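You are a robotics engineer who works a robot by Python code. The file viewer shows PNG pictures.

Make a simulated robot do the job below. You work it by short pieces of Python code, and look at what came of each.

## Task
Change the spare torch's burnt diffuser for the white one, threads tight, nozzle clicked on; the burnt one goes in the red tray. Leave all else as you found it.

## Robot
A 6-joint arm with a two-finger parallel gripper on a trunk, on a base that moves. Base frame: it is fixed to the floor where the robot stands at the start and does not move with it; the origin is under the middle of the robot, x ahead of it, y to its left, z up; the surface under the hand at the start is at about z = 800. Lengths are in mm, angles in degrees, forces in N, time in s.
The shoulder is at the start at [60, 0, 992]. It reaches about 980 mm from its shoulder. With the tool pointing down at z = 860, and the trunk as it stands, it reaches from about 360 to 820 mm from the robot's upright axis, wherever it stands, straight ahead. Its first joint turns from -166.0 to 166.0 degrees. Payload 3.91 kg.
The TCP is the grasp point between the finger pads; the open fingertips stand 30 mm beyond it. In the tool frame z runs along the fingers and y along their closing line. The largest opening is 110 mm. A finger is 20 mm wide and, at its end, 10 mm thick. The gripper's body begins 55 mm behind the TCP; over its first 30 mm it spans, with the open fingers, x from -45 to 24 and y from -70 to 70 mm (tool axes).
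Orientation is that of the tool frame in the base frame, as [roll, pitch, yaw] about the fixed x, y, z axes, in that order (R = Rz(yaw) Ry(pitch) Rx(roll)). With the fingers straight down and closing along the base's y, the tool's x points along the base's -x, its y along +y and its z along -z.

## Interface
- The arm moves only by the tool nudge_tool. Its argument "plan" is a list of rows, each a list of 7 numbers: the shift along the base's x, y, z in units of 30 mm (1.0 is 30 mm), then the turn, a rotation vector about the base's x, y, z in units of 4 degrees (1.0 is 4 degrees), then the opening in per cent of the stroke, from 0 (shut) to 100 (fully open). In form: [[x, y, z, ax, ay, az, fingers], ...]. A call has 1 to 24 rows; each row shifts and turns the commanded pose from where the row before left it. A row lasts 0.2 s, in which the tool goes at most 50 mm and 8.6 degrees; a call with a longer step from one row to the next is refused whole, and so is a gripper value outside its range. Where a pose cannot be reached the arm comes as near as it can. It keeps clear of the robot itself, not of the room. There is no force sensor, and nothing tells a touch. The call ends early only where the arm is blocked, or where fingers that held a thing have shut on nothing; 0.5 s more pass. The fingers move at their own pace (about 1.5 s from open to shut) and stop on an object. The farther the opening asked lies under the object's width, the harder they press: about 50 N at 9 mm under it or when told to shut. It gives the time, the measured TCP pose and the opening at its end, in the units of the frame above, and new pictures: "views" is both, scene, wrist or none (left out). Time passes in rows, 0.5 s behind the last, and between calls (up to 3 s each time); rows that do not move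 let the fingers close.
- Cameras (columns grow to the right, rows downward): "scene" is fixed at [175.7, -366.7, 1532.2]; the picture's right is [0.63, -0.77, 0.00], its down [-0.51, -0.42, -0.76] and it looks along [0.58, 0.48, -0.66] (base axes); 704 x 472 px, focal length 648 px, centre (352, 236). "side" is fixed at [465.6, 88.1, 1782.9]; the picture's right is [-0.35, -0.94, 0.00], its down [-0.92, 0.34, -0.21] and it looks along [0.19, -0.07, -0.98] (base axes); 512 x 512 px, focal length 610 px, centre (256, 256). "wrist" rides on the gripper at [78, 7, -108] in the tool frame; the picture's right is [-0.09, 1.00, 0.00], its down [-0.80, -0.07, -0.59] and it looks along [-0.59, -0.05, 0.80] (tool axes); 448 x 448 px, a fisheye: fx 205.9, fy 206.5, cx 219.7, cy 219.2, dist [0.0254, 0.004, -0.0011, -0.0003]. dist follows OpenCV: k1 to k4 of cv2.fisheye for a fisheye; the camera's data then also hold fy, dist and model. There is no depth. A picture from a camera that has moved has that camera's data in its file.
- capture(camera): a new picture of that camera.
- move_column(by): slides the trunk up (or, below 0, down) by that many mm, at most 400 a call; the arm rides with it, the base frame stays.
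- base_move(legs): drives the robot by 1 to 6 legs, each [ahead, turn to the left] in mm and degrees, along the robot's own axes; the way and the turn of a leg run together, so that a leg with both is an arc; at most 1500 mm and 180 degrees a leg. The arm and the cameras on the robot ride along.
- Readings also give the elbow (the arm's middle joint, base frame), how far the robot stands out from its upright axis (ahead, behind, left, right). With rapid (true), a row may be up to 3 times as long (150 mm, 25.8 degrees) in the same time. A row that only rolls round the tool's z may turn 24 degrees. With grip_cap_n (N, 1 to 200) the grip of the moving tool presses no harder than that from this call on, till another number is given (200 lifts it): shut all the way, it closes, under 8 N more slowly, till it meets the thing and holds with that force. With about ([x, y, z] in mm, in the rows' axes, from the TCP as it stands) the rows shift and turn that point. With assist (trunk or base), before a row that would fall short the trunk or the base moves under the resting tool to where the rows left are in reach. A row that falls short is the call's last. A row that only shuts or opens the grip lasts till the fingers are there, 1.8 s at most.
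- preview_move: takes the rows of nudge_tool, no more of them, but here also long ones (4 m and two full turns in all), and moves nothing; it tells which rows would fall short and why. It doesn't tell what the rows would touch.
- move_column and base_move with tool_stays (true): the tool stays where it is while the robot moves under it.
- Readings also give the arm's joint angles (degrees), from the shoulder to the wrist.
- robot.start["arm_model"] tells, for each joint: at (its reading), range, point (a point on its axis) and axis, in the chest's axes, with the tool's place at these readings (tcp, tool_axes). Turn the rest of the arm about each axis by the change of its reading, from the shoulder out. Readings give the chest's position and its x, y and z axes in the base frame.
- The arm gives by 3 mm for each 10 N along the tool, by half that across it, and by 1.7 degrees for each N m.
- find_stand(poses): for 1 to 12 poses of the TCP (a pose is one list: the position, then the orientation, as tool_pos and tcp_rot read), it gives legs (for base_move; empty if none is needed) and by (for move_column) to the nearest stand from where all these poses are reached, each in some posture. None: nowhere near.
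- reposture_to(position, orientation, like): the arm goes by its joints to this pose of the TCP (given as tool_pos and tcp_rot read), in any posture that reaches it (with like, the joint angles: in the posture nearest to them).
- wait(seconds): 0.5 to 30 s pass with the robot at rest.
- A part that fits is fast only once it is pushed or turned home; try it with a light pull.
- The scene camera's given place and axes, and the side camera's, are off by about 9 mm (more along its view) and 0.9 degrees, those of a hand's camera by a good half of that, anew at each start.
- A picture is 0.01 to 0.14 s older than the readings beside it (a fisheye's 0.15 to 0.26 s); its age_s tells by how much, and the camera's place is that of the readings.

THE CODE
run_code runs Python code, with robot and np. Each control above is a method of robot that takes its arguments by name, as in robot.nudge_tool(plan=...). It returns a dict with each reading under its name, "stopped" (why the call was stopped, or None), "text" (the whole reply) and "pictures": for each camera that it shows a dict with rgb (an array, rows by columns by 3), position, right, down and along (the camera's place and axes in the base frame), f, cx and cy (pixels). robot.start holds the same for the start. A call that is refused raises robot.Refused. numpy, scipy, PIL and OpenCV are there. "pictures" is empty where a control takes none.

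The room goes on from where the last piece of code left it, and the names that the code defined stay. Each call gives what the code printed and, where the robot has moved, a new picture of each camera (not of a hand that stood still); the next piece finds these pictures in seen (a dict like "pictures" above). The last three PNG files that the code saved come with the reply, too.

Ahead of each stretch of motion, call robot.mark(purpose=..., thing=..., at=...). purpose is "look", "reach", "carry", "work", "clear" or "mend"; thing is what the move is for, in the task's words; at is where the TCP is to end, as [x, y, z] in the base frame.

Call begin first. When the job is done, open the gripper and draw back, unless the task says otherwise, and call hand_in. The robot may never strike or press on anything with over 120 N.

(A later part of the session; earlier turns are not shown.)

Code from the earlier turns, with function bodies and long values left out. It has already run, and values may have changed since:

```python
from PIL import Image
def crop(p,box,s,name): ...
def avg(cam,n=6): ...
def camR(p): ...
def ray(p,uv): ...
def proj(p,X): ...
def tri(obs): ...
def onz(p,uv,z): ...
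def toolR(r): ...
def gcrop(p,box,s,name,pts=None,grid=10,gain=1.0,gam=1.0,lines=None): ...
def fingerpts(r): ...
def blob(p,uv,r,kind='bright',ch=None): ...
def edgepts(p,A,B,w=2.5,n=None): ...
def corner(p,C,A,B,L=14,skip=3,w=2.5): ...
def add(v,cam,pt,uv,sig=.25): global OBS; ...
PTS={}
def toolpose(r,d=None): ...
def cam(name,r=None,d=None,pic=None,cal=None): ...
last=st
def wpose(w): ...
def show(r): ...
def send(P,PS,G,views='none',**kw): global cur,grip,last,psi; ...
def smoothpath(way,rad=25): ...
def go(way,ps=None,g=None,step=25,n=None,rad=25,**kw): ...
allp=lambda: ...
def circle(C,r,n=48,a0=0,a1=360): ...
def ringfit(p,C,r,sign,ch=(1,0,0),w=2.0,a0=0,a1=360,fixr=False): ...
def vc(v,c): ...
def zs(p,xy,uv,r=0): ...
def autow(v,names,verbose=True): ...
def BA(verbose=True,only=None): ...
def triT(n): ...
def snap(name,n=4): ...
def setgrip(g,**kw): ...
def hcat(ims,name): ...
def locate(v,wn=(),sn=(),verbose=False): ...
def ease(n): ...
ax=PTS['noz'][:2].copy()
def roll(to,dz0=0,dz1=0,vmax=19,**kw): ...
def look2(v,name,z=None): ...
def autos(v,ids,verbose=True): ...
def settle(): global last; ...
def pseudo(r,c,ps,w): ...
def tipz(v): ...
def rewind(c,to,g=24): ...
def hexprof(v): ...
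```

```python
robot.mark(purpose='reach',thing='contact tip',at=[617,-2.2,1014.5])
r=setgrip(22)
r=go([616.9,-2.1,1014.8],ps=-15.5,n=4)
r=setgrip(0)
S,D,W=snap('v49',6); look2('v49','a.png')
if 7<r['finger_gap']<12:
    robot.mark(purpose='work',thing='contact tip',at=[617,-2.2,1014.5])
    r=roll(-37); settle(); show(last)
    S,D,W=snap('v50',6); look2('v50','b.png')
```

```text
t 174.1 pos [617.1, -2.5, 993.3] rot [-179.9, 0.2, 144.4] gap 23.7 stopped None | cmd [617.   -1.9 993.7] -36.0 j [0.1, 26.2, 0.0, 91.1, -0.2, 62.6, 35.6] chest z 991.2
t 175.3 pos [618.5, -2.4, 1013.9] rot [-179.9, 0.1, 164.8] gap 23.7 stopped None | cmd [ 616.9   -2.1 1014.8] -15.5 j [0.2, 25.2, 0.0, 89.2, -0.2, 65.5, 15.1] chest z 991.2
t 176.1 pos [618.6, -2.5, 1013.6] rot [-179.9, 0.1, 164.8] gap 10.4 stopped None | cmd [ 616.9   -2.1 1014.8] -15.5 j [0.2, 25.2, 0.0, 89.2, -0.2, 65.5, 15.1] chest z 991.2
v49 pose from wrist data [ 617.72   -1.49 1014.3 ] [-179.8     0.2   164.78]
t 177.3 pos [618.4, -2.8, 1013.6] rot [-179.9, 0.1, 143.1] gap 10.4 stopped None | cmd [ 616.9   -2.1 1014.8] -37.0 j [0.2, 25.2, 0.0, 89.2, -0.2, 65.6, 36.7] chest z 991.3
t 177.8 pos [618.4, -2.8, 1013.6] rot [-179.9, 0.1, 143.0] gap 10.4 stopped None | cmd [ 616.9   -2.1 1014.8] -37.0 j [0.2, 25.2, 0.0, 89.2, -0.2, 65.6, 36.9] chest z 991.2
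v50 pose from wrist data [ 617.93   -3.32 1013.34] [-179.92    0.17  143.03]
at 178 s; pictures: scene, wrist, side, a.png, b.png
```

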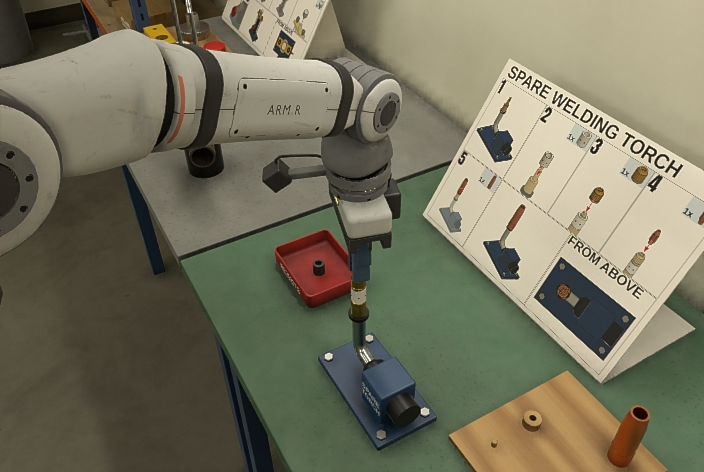

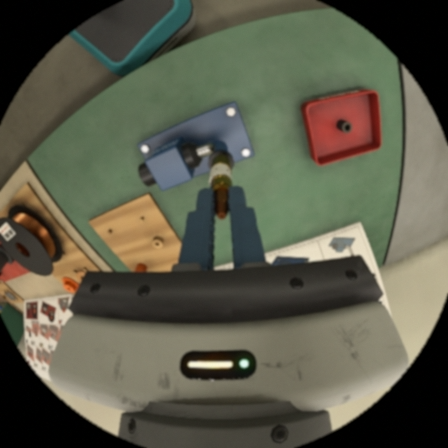

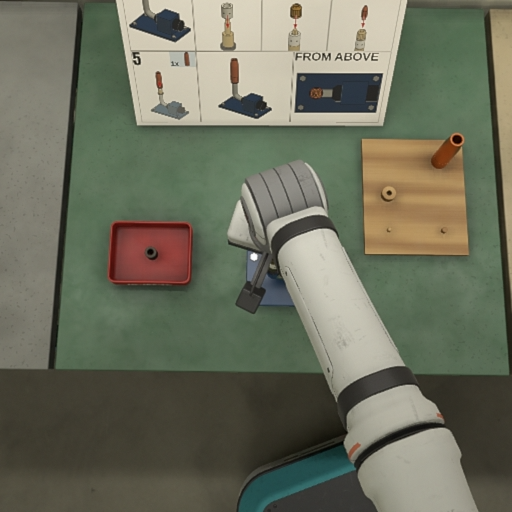

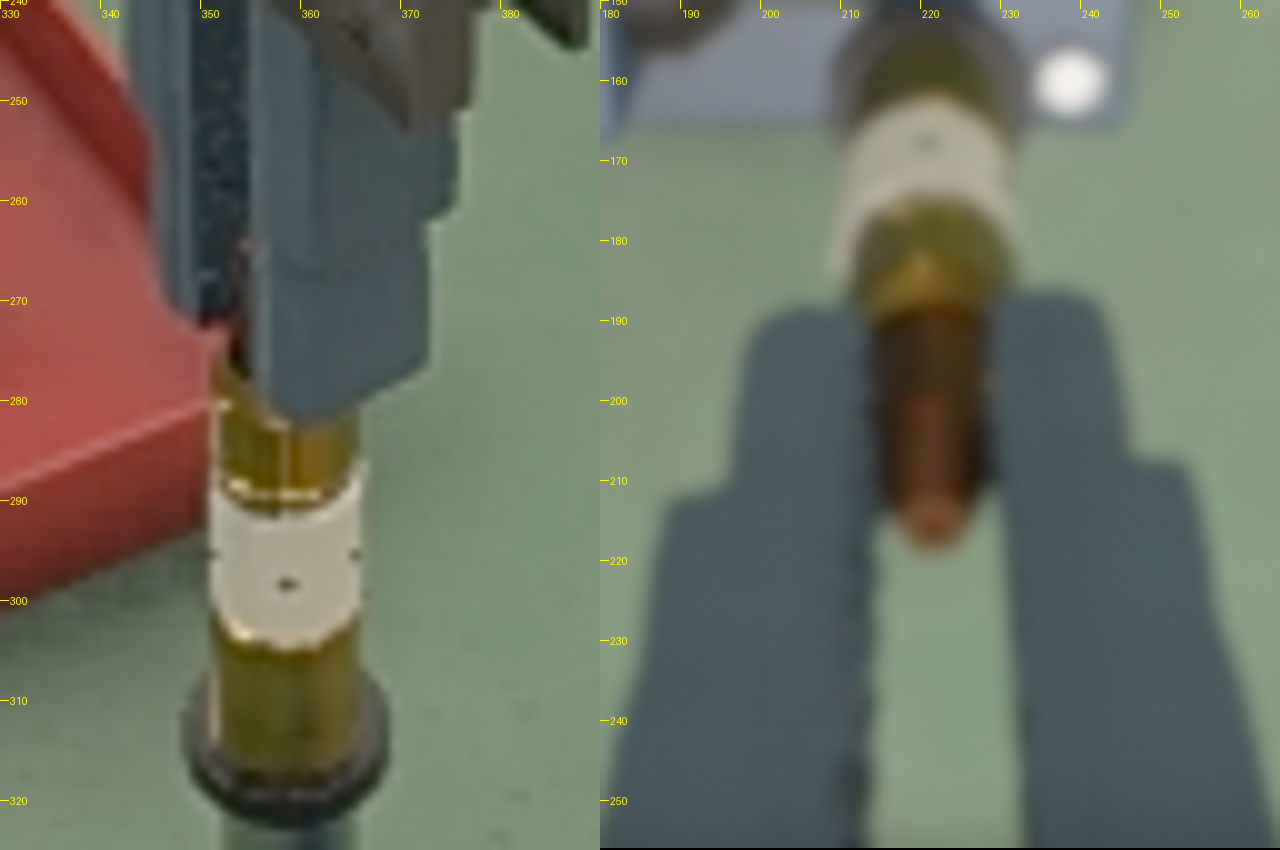

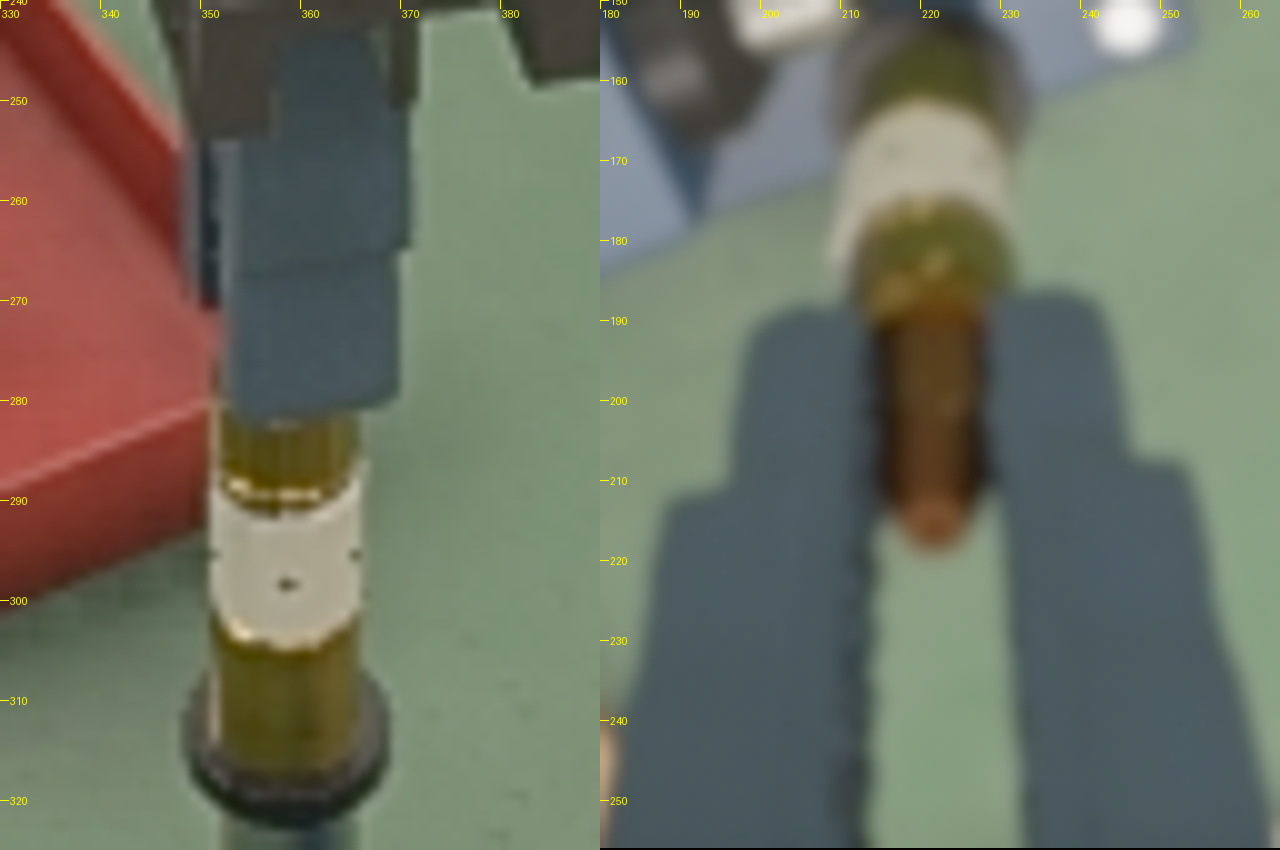

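```python
robot.mark(purpose='clear',thing='contact tip',at=[617,-2.2,1060])
r=setgrip(34)
robot.mark(purpose='reach',thing='nozzle',at=[708.2,-336.3,872])
r=go([[616.9,-2.1,1085],[668,-190,1065],[708.4,-336.3,985],[708.4,-336.3,872.5]],ps=0,n=23,rad=32); settle()
S,D,W=snap('v51'); p=locate('v51',['sock','c0','c1'],[2,3,4]); print(PTS['np']-p)
Wt=cam('wrist',pic=W); print(ringfit(Wt,[0,0,p[2]-902.26],7.7,1,w=2.5,a0=-130,a1=130))
gcrop(W,(160,120,290,290),5,'a.png',gam=.7,grid=20)
```

```text
t 178.9 pos [617.2, -2.9, 1013.6] rot [-179.9, 0.1, 143.0] gap 37.0 stopped None | cmd [ 616.9   -2.1 1014.8] -37.0 j [0.2, 25.3, 0.0, 89.2, -0.2, 65.6, 36.9] chest z 991.2
t 183.9 pos [706.9, -334.9, 871.8] rot [180.0, -0.4, -179.9] gap 37.0 stopped None | cmd [ 708.4 -336.3  872.5] 0.0 j [27.4, 60.6, 0.0, 47.4, -0.1, 72.2, -27.5] chest z 991.2
v51 pose from wrist data [ 710.49 -335.32  872.11] [179.98  -0.21 179.91]
v51 true [ 708.2  -336.02  872.17] drot [ 0.03 -0.04 -0.  ] true-cmd [-0.2   0.28 -0.33] max res 1.5
[-0.01 -0.31 30.09]
(array([221.64, 260.53]), array([ -0.  ,  -0.33, -30.09]), np.float64(7.826834826011424), np.float64(0.13119138197055685))
at 184 s; pictures: scene, wrist, side, a.png
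```

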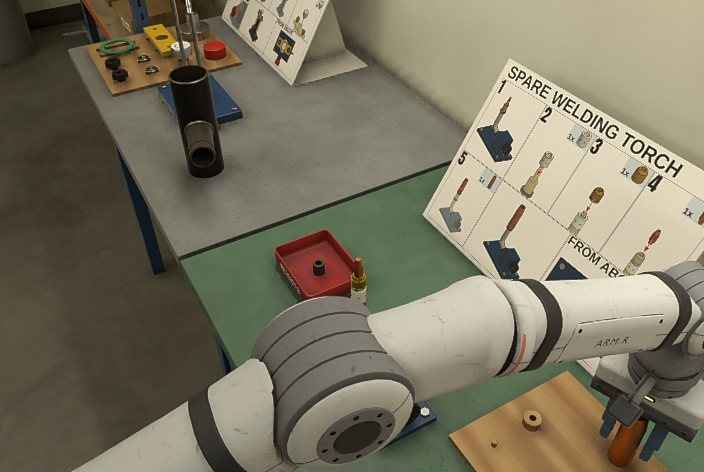

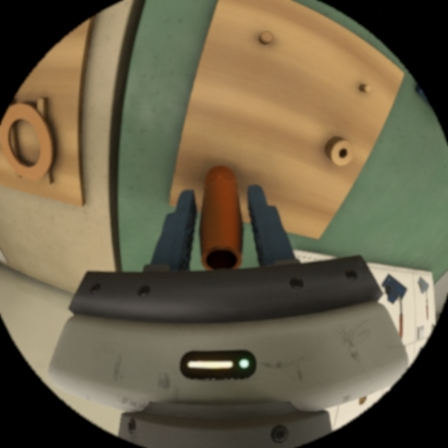

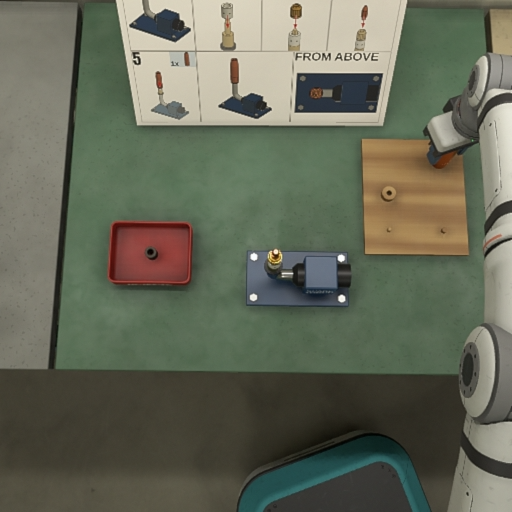

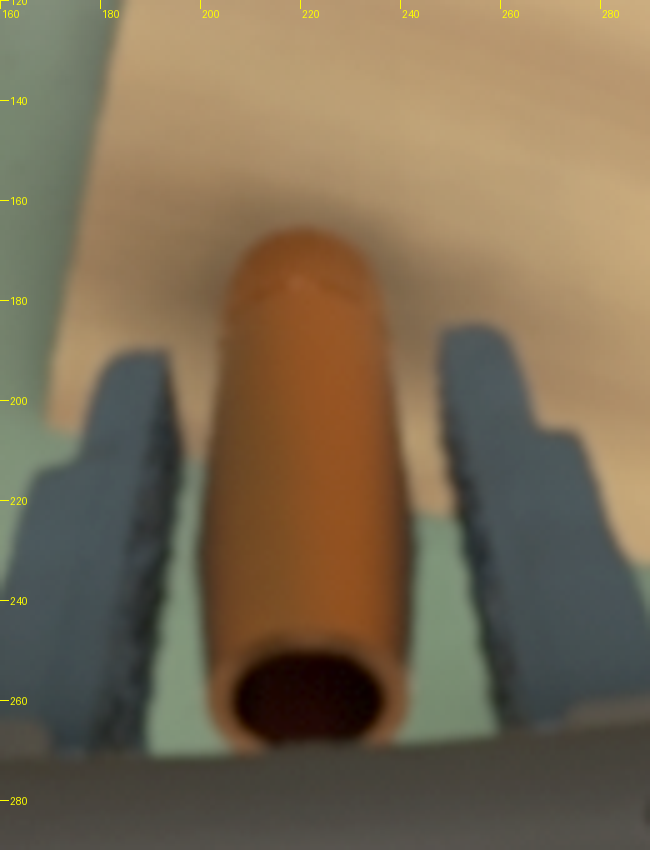

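```python
r=setgrip(0)
S,D,W=snap('v52'); print(ringfit(cam('wrist',pic=W),[0,0,-30.1],7.7,1,w=2.5,a0=-130,a1=130))
if 22<r['finger_gap']<28:
    robot.mark(purpose='carry',thing='nozzle',at=[616.8,-2.2,985])
    r=go([[708.4,-336.3,975],[660,-160,1110],[616.8,-2.1,1125],[616.8,-2.1,1078]],n=22,rad=32); settle()
    S,D,W=snap('v53'); p=locate('v53',['b1','b4','sock','c0','c1','c3'],[1,2,3,4])
    print(ringfit(cam('wrist',pic=W),[0,0,-30.1],7.7,1,w=2.5,a0=-130,a1=130))
    S=vc('v53','scene'); W=vc('v53','wrist'); cs=np.r_[circle([*ax,p[2]-63],13,25)]
    hcat([gcrop(S,(330,190,390,300),9,None,proj(S,cs),gam=.7),gcrop(W,(180,135,265,275),7,None,proj(W,cs),gam=.7)],'a.png')
```

```text
t 185.2 pos [706.8, -336.0, 870.5] rot [180.0, -0.4, 180.0] gap 25.7 stopped None | cmd [ 708.4 -336.3  872.5] 0.0 j [27.4, 60.4, 0.0, 47.7, -0.1, 72.0, -27.4] chest z 991.2
v52 pose from wrist data [ 708.97 -335.28  872.32] [-179.9    -0.07  179.95]
(array([222.79, 260.98]), array([ -0.38,   0.23, -30.1 ]), np.float64(7.9071658409535415), np.float64(0.3575137426052545))
t 190.2 pos [617.4, -2.3, 1077.8] rot [180.0, -0.4, 180.0] gap 25.3 stopped None | cmd [ 616.8   -2.1 1078. ] 0.0 j [0.3, 23.1, 0.0, 82.4, 0.0, 74.7, -0.3] chest z 991.2
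v53 pose from wrist data [ 619.01   -0.85 1077.72] [ 179.91   -0.05 -179.99]
v53 true [ 618.16   -2.72 1078.14] drot [-0.05 -0.06 -0.04] true-cmd [ 1.36 -0.62  0.14] max res 1.1
(array([222.85, 261.3 ]), array([ -0.63,   0.24, -30.1 ]), np.float64(7.84420095130718), np.float64(0.22364095998625774))
at 191 s; pictures: scene, wrist, side, a.png
```

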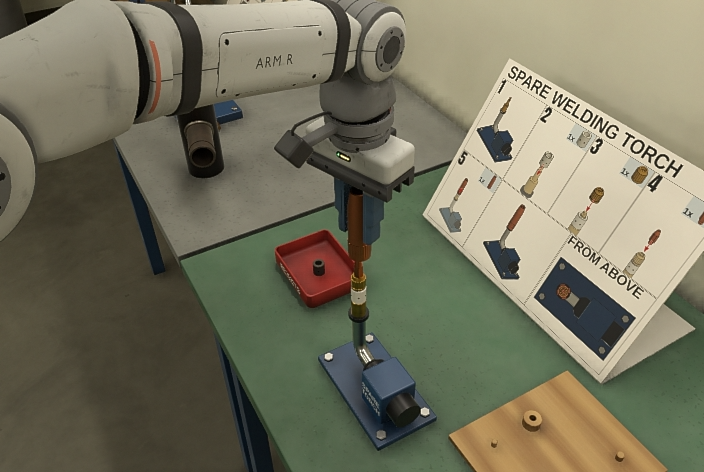

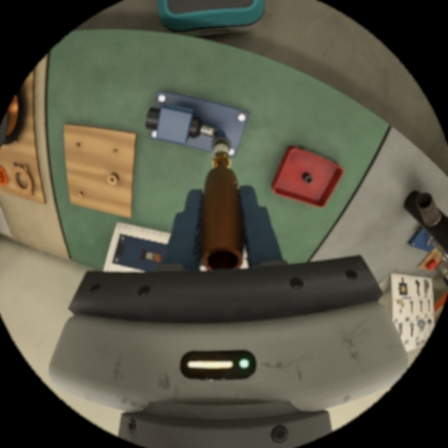

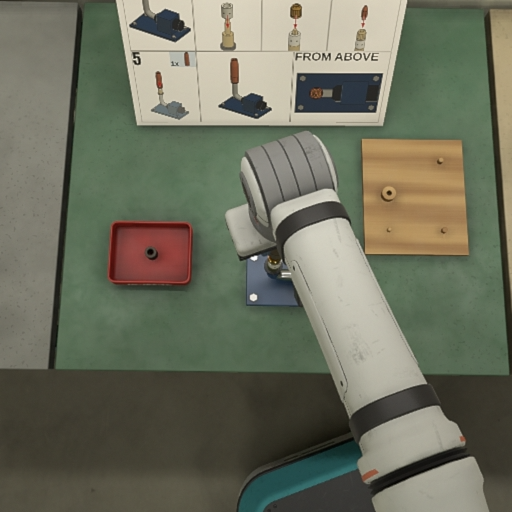

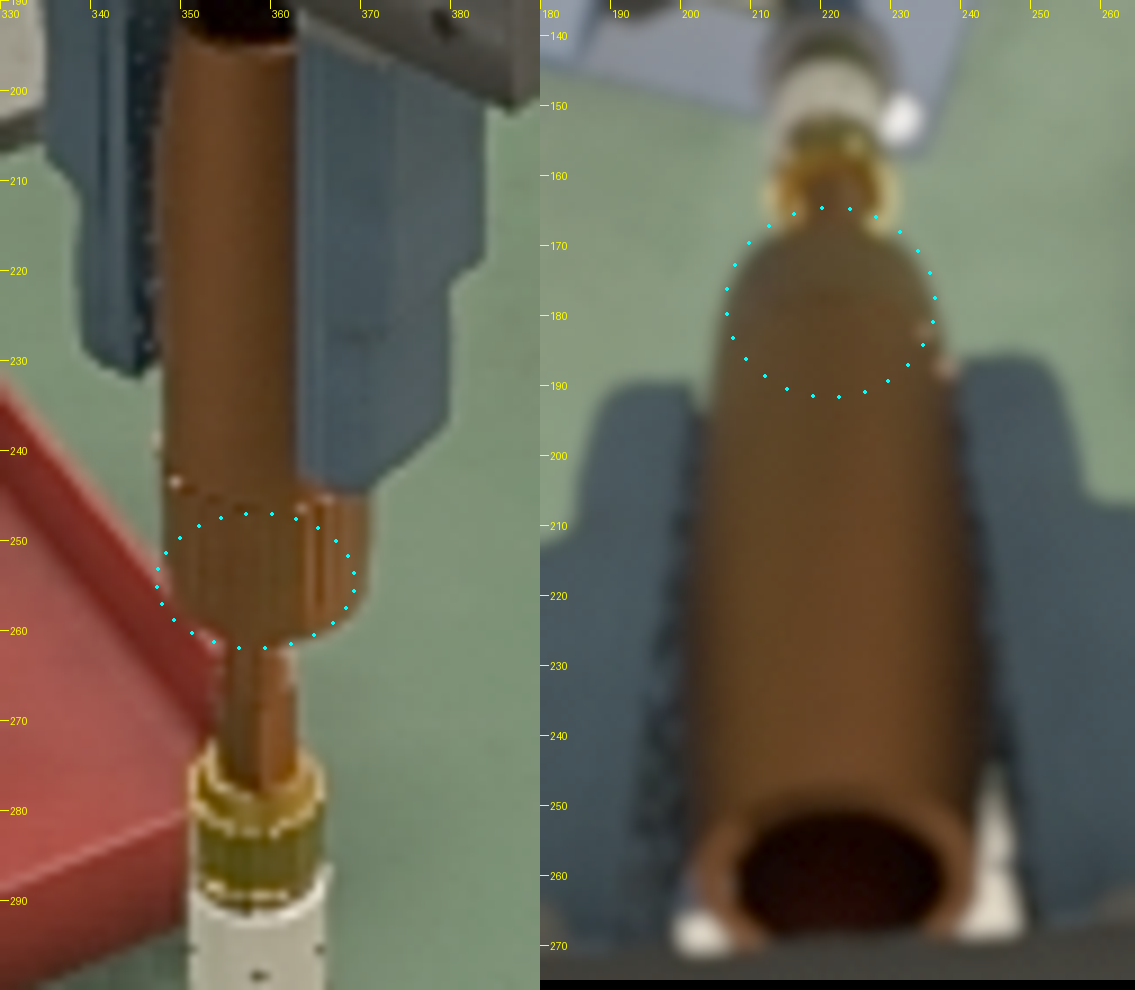

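```python
r=go([[615.3,-1.8,1070],[615.3,-1.8,1048]],n=5,rad=4); settle()
S,D,W=snap('v54'); p=locate('v54',['b1','b4','sock','c0','c1','c3'],[1,2,3,4])
S=vc('v54','scene'); W=vc('v54','wrist'); cs=np.r_[circle([*ax,p[2]-63],13,25)]
hcat([gcrop(S,(330,210,390,320),9,None,proj(S,cs),gam=.7),gcrop(W,(180,135,265,275),7,None,proj(W,cs),gam=.7)],'a.png')
```

```text
t 192.0 pos [615.2, 0.2, 1048.0] rot [180.0, -0.4, 180.0] gap 25.3 stopped None | cmd [ 615.3   -1.8 1048. ] 0.0 j [0.2, 23.6, 0.0, 86.4, 0.0, 70.2, -0.2] chest z 991.2
v54 pose from wrist data [ 614.65   -2.05 1047.62] [ 179.97   -0.13 -179.97]
v54 true [ 615.44   -1.64 1047.2 ] drot [-0.02 -0.04 -0.03] true-cmd [ 0.14  0.16 -0.8 ] max res 1.0
at 193 s; pictures: scene, wrist, side, a.png
```

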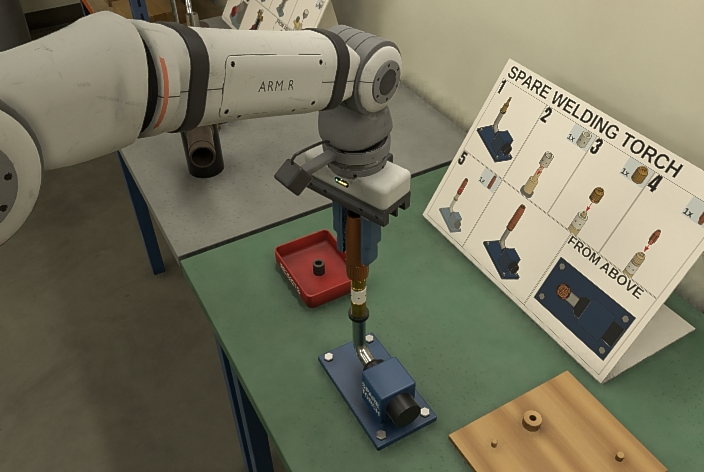

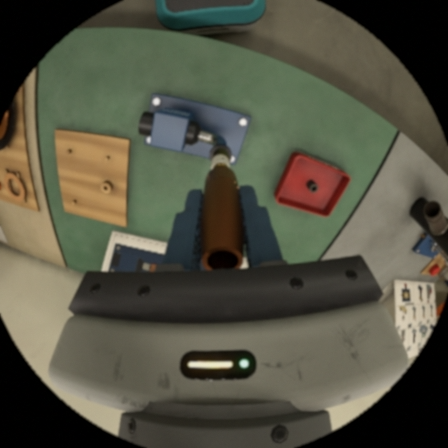

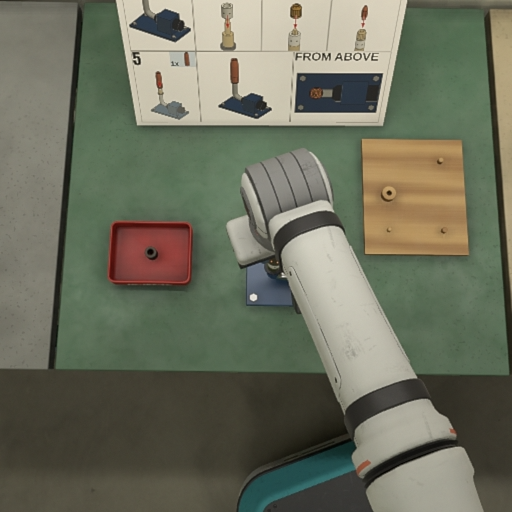

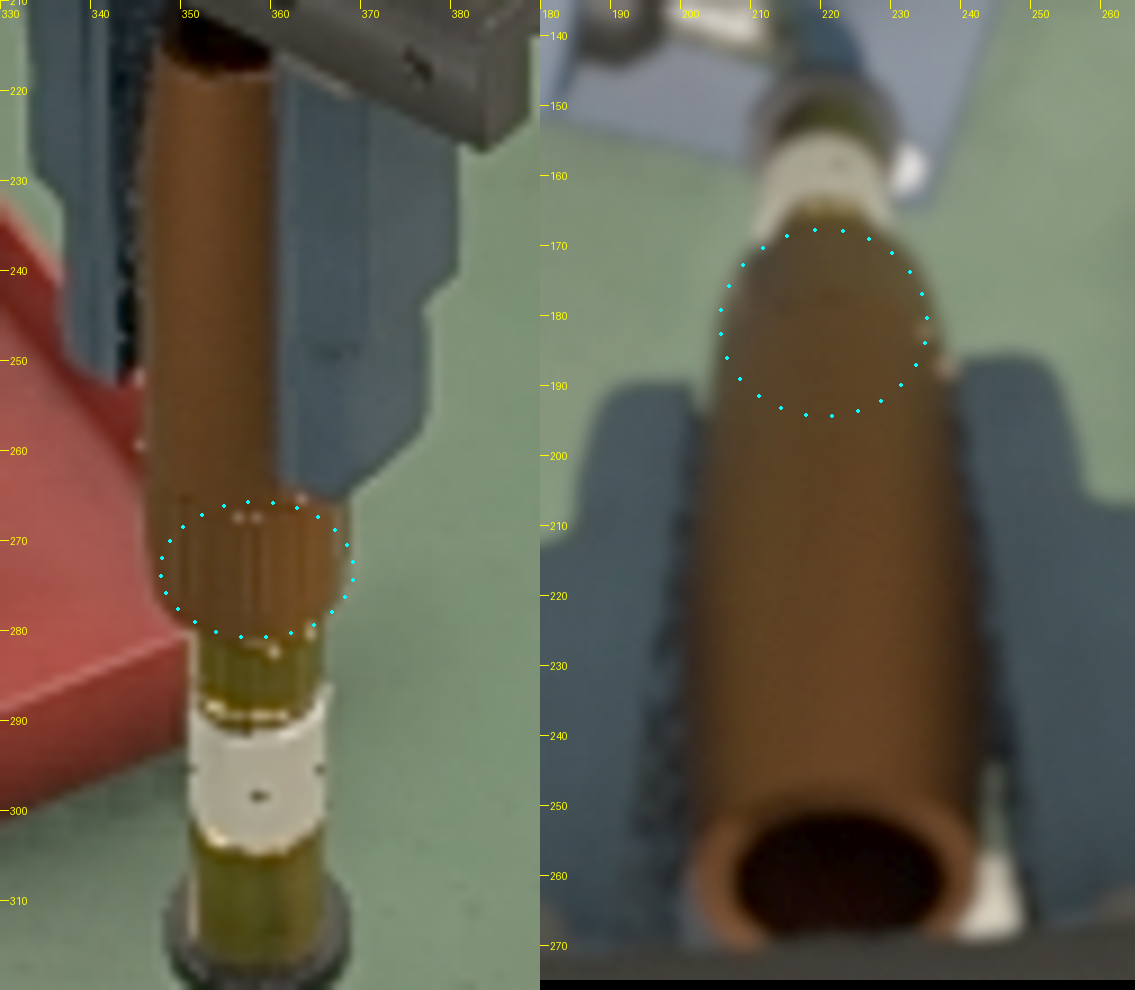

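```python
r=go([[616.3,-2.5,1045],[616.3,-2.5,1019]],n=7,rad=1.5)
if r['tool_pos'][2]<1021.5 and not r['stopped']:
    robot.mark(purpose='work',thing='nozzle',at=[616.3,-2.5,978])
    r=go([616.3,-2.5,976],n=10)
settle()
S,D,W=snap('v55'); p=locate('v55',['b1','b4','sock','c0','c1','c3'],[1,2,3,4])
print(ringfit(cam('wrist',pic=W),[0,0,-30.1],7.7,1,w=2.5,a0=-130,a1=130))
def look3(v,name): hcat([gcrop(vc(v,'scene'),(330,240,390,335),9,None,gam=.7),gcrop(vc(v,'wrist'),(180,150,265,275),7,None,gam=.7)],name)
look3('v55','a.png')
```

```text
t 194.5 pos [615.3, -3.7, 1019.2] rot [180.0, -0.4, 180.0] gap 25.3 stopped None | cmd [ 616.3   -2.5 1019. ] 0.0 j [0.3, 24.9, 0.0, 88.9, 0.0, 66.3, -0.3] chest z 991.2
t 196.7 pos [617.2, -4.1, 980.5] rot [179.7, -0.3, -179.9] gap 25.3 stopped None | cmd [616.3  -2.5 976. ] 0.0 j [0.3, 27.1, 0.0, 91.9, 0.3, 61.3, -0.5] chest z 993.1
v55 pose from wrist data [616.15  -1.76 979.49] [ 179.75   -0.13 -180.  ]
v55 true [616.45  -2.34 980.35] drot [-0.04 -0.01 -0.05] true-cmd [0.15 0.16 4.35] max res 1.5
(array([222.83, 261.21]), array([ -0.56,   0.23, -30.1 ]), np.float64(7.8730004939373845), np.float64(0.3444483362098681))
at 197 s; pictures: scene, wrist, side, a.png
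```

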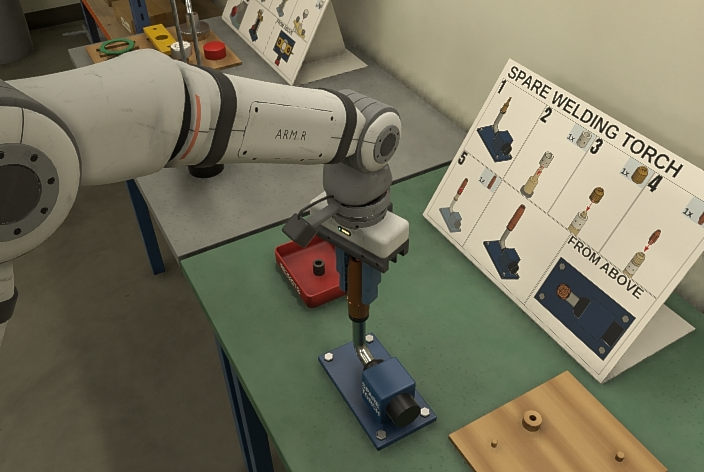

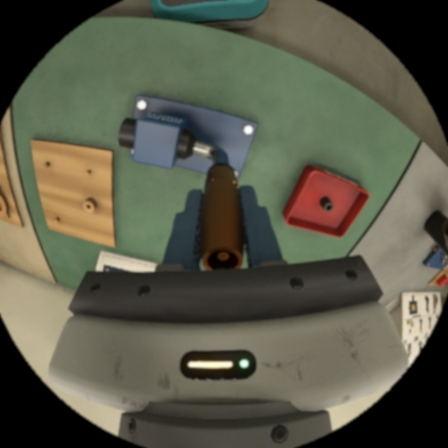

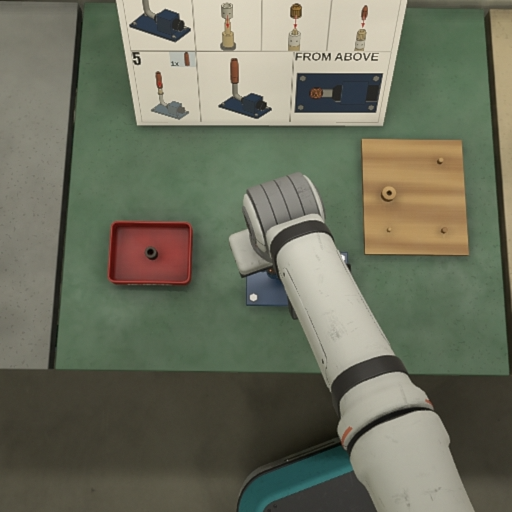

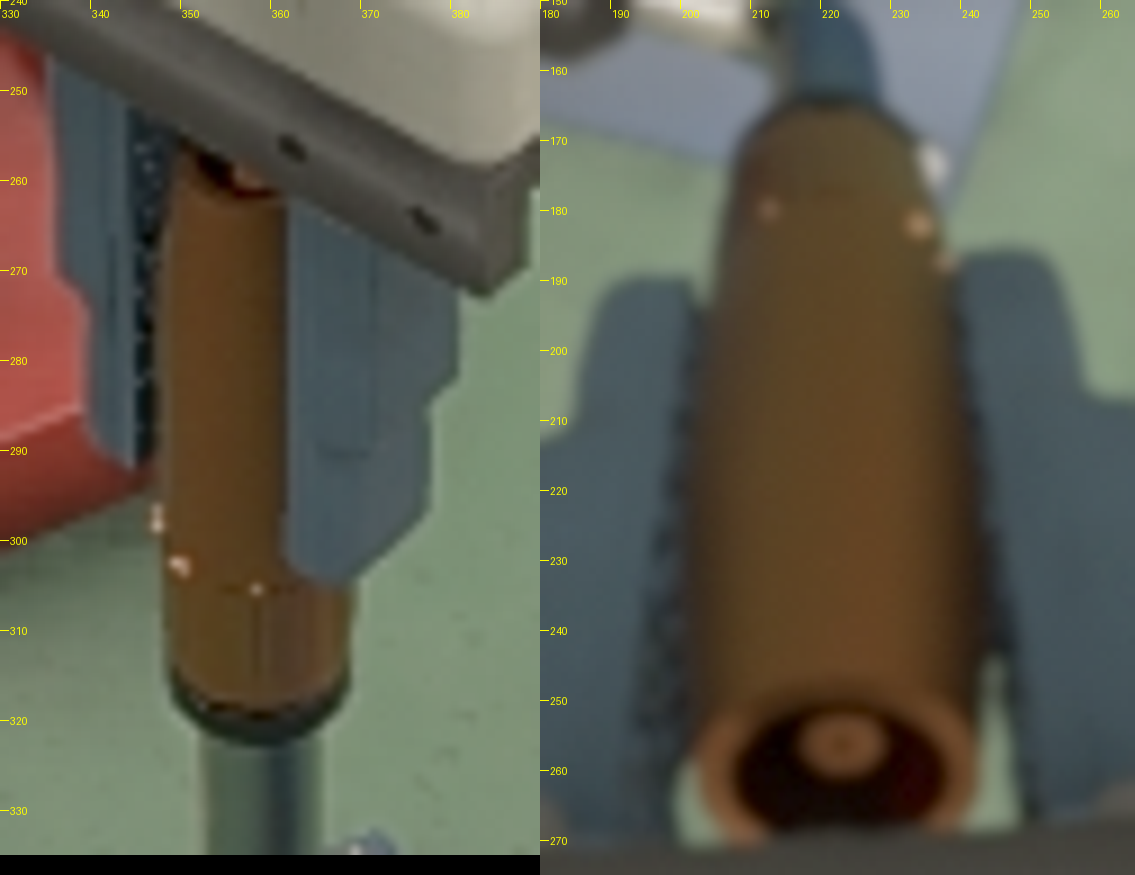

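```python
r=go([616.3,-2.5,969],n=4); settle()
S,D,W=snap('v56'); p=locate('v56',['b1','b4','sock','c0','c1','c3'],[1,2,3,4])
print(ringfit(cam('wrist',pic=W),[0,0,-30.1],7.7,1,w=2.5,a0=-130,a1=130))
look3('v56','a.png'); look3('v3','b.png')
```

```text
t 198.1 pos [616.2, -2.1, 978.8] rot [179.7, -0.2, -179.9] gap 25.3 stopped None | cmd [616.3  -2.5 969. ] 0.0 j [0.3, 27.3, 0.0, 92.1, 0.2, 60.8, -0.4] chest z 991.9
v56 pose from wrist data [616.91  -2.02 976.41] [ 179.82   -0.05 -179.95]
v56 true [616.41  -2.2  977.87] drot [-0.06 -0.03 -0.09] true-cmd [0.11 0.3  8.87] max res 1.9
(array([222.76, 261.25]), array([ -0.58,   0.2 , -30.1 ]), np.float64(7.818024560259579), np.float64(0.23336557226758015))
at 199 s; pictures: scene, wrist, side, a.png, b.png
```

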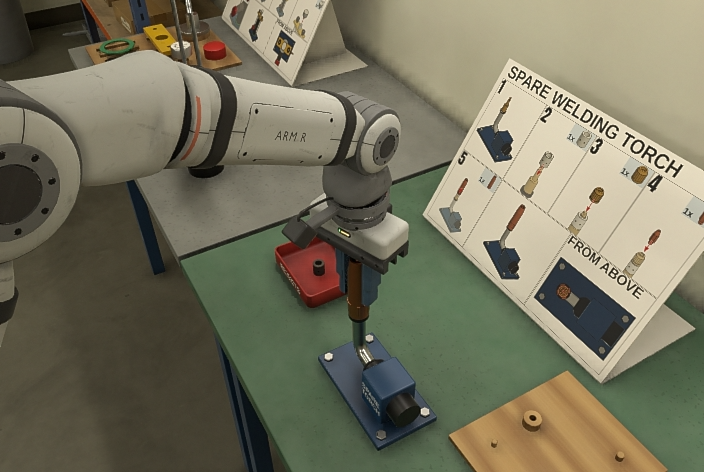

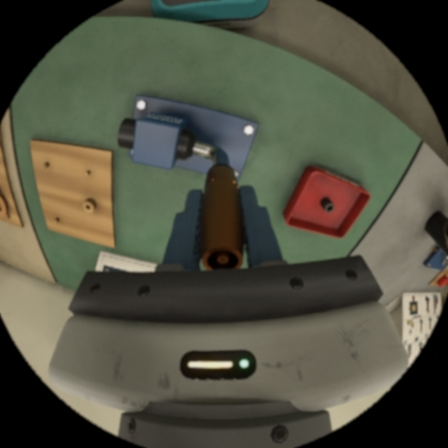

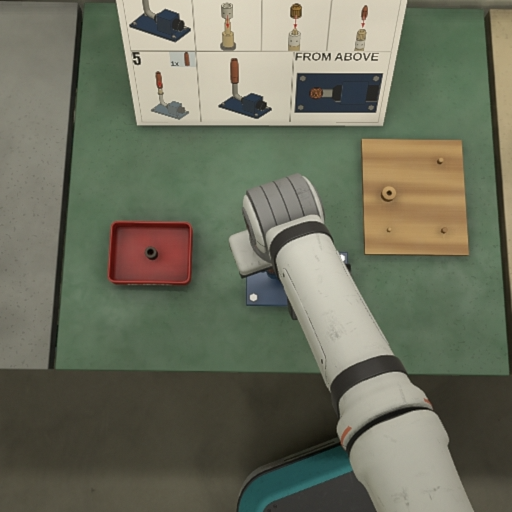

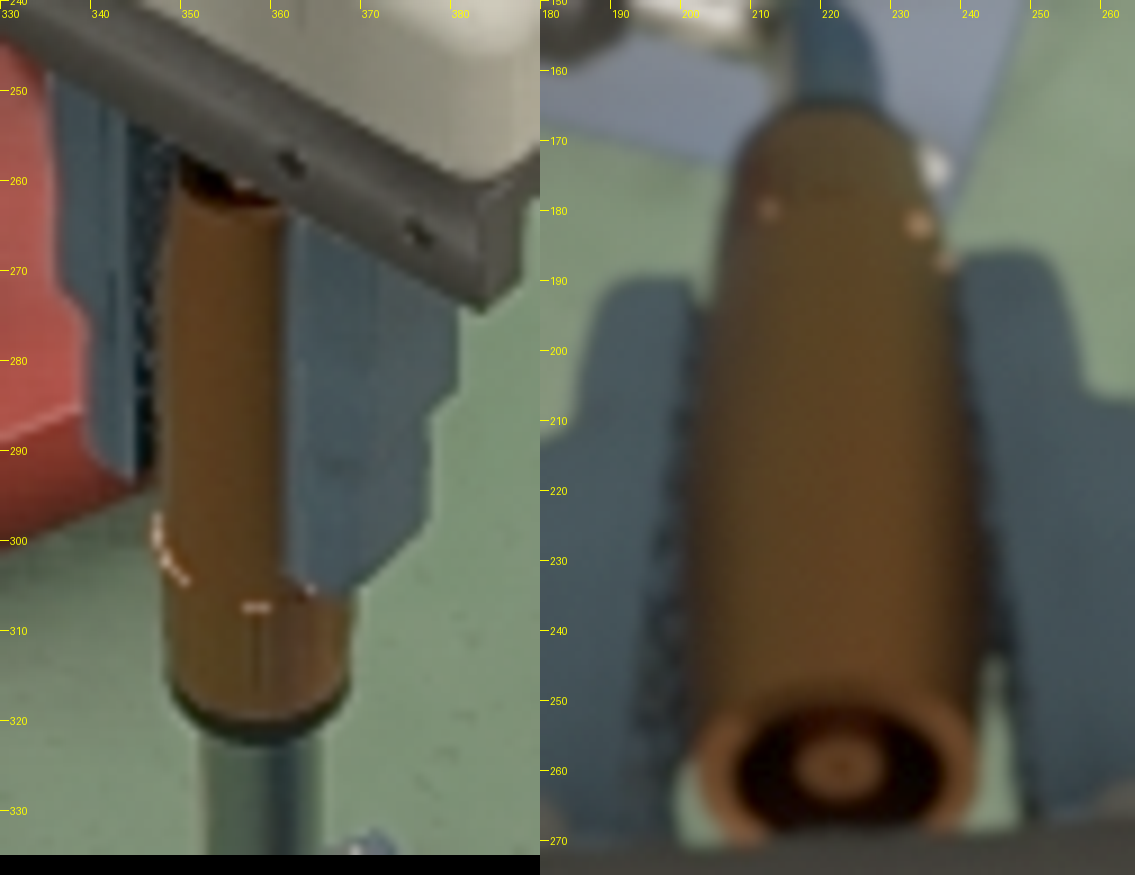

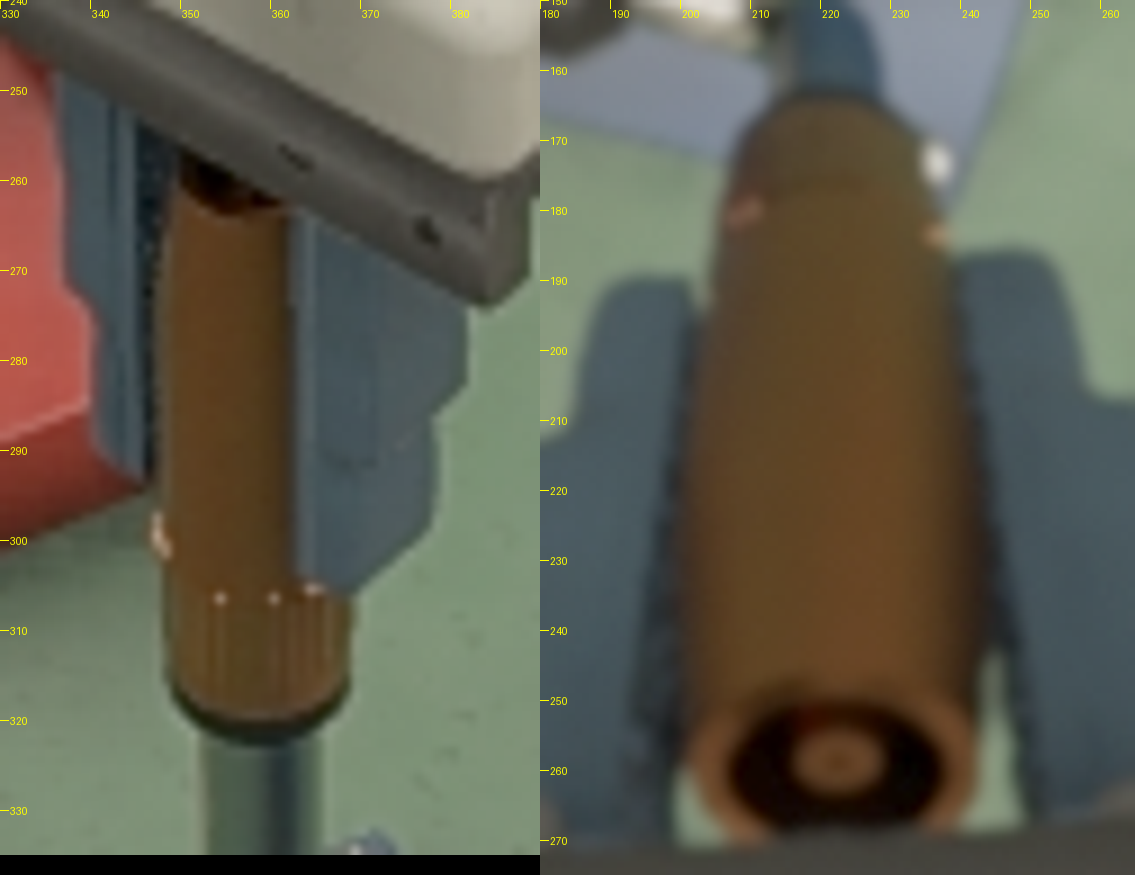

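```python
r=go([616.3,-2.4,980.6],n=4); settle()
S,D,W=snap('v57'); p=locate('v57',['b1','b4','sock','c0','c1','c3'],[1,2,3,4])
look3('v57','a.png')
```

```text
t 199.7 pos [616.3, -2.0, 978.8] rot [180.0, -0.2, 180.0] gap 25.3 stopped None | cmd [616.3  -2.4 980.6] 0.0 j [0.2, 27.0, 0.0, 92.2, 0.0, 61.0, -0.3] chest z 991.4
v57 pose from wrist data [617.36  -1.82 976.5 ] [-179.99   -0.22  179.88]
v57 true [616.63  -2.05 977.93] drot [ 0.    0.07 -0.  ] true-cmd [ 0.33  0.35 -2.67] max res 1.0
at 200 s; pictures: scene, wrist, side, a.png
```

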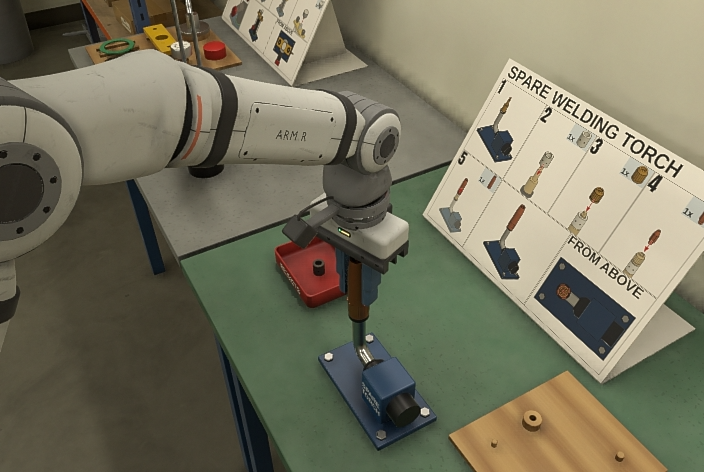

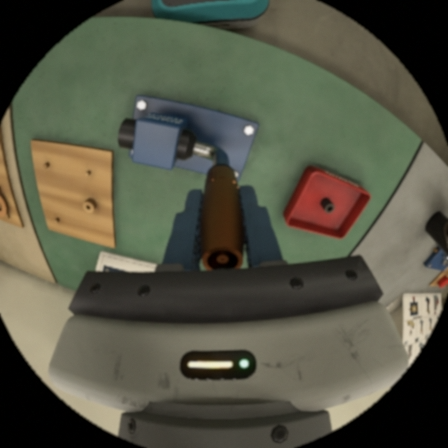

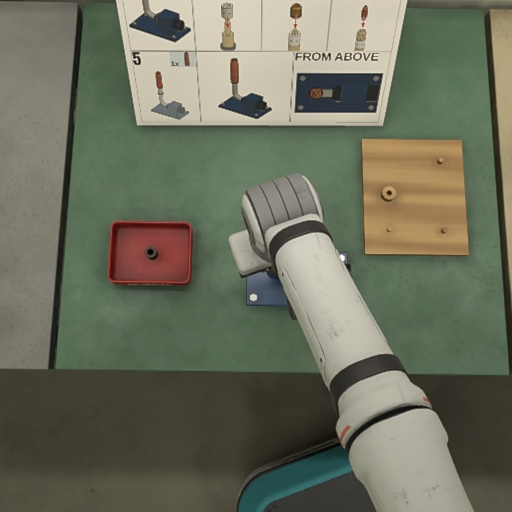

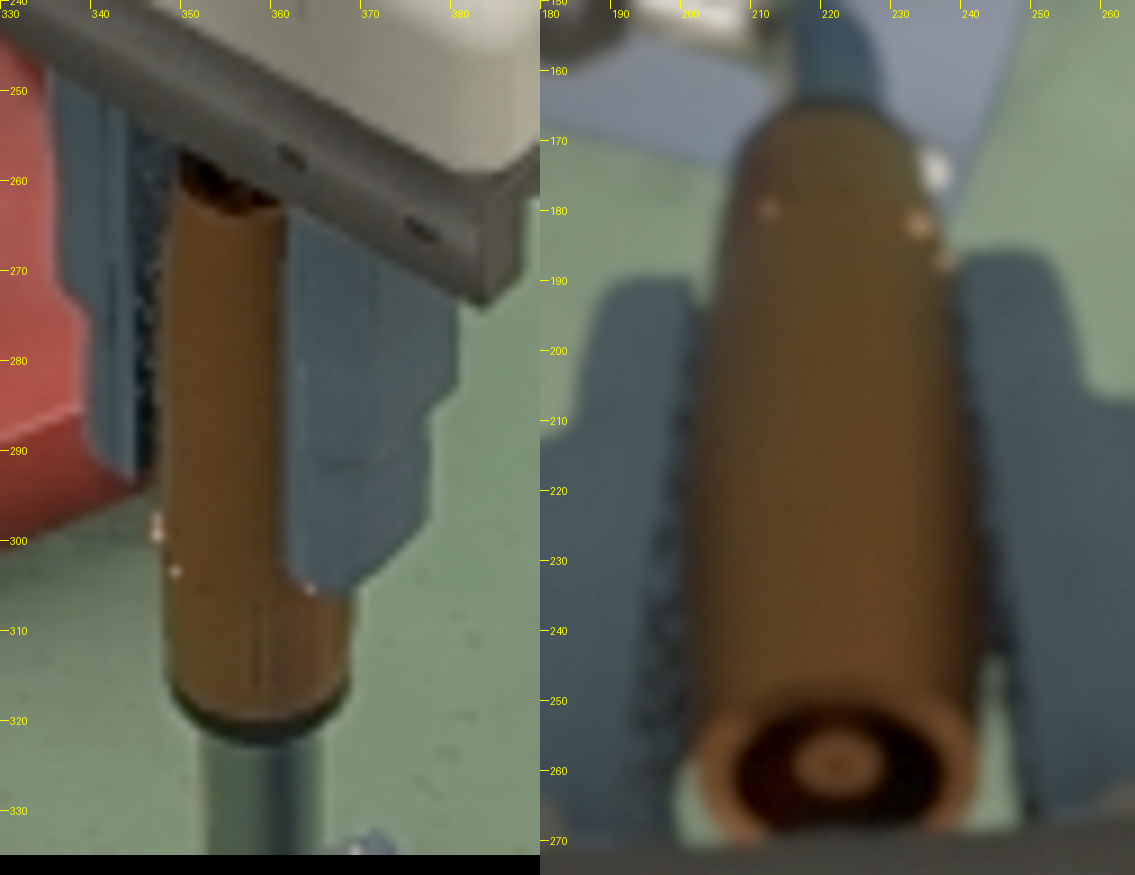

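```python
robot.mark(purpose='clear',thing='nozzle',at=[480,10,1150])
r=setgrip(38)
r=go([[616.3,-2.4,1110],[480,10,1150]],g=100,n=11,rad=45); settle()
S,D,W=snap('v58')
for v in('v0','v58'):
    for c in('scene','side'):
        p=vc(v,c); print(v,c,ringfit(p,PTS['noz'],7.6,1,w=1.6)[0])
hcat([gcrop(vc(v,'scene'),(270,220,400,350),6,None,gam=.8) for v in('v0','v58')],'a.png')
d=np.abs(vc('v0','side')['rgb'].astype(int)-D['rgb']).max(2); Image.fromarray(np.clip(d*4,0,255).astype(np.uint8)).resize((1024,1024)).save('b.png')
```

```text
t 201.0 pos [616.8, -2.5, 980.2] rot [180.0, -0.2, 180.0] gap 41.4 stopped None | cmd [616.3  -2.4 980.6] 0.0 j [0.2, 27.1, 0.0, 91.9, 0.0, 61.3, -0.2] chest z 991.7
t 203.7 pos [479.1, 11.7, 1149.5] rot [180.0, 0.0, -180.0] gap 109.8 stopped None | cmd [ 480.   10. 1150.] 0.0 j [-1.5, 1.5, 0.0, 99.9, 0.0, 78.5, 1.5] chest z 991.6
v58 pose from wrist data [ 479.67   11.57 1148.72] [ 179.94    0.09 -180.  ]
v0 scene [358.27 258.42]
v0 side [276.07 251.45]
v58 scene [358.39 258.33]
v58 side [275.83 251.18]
at 204 s; pictures: scene, wrist, side, a.png, b.png
```

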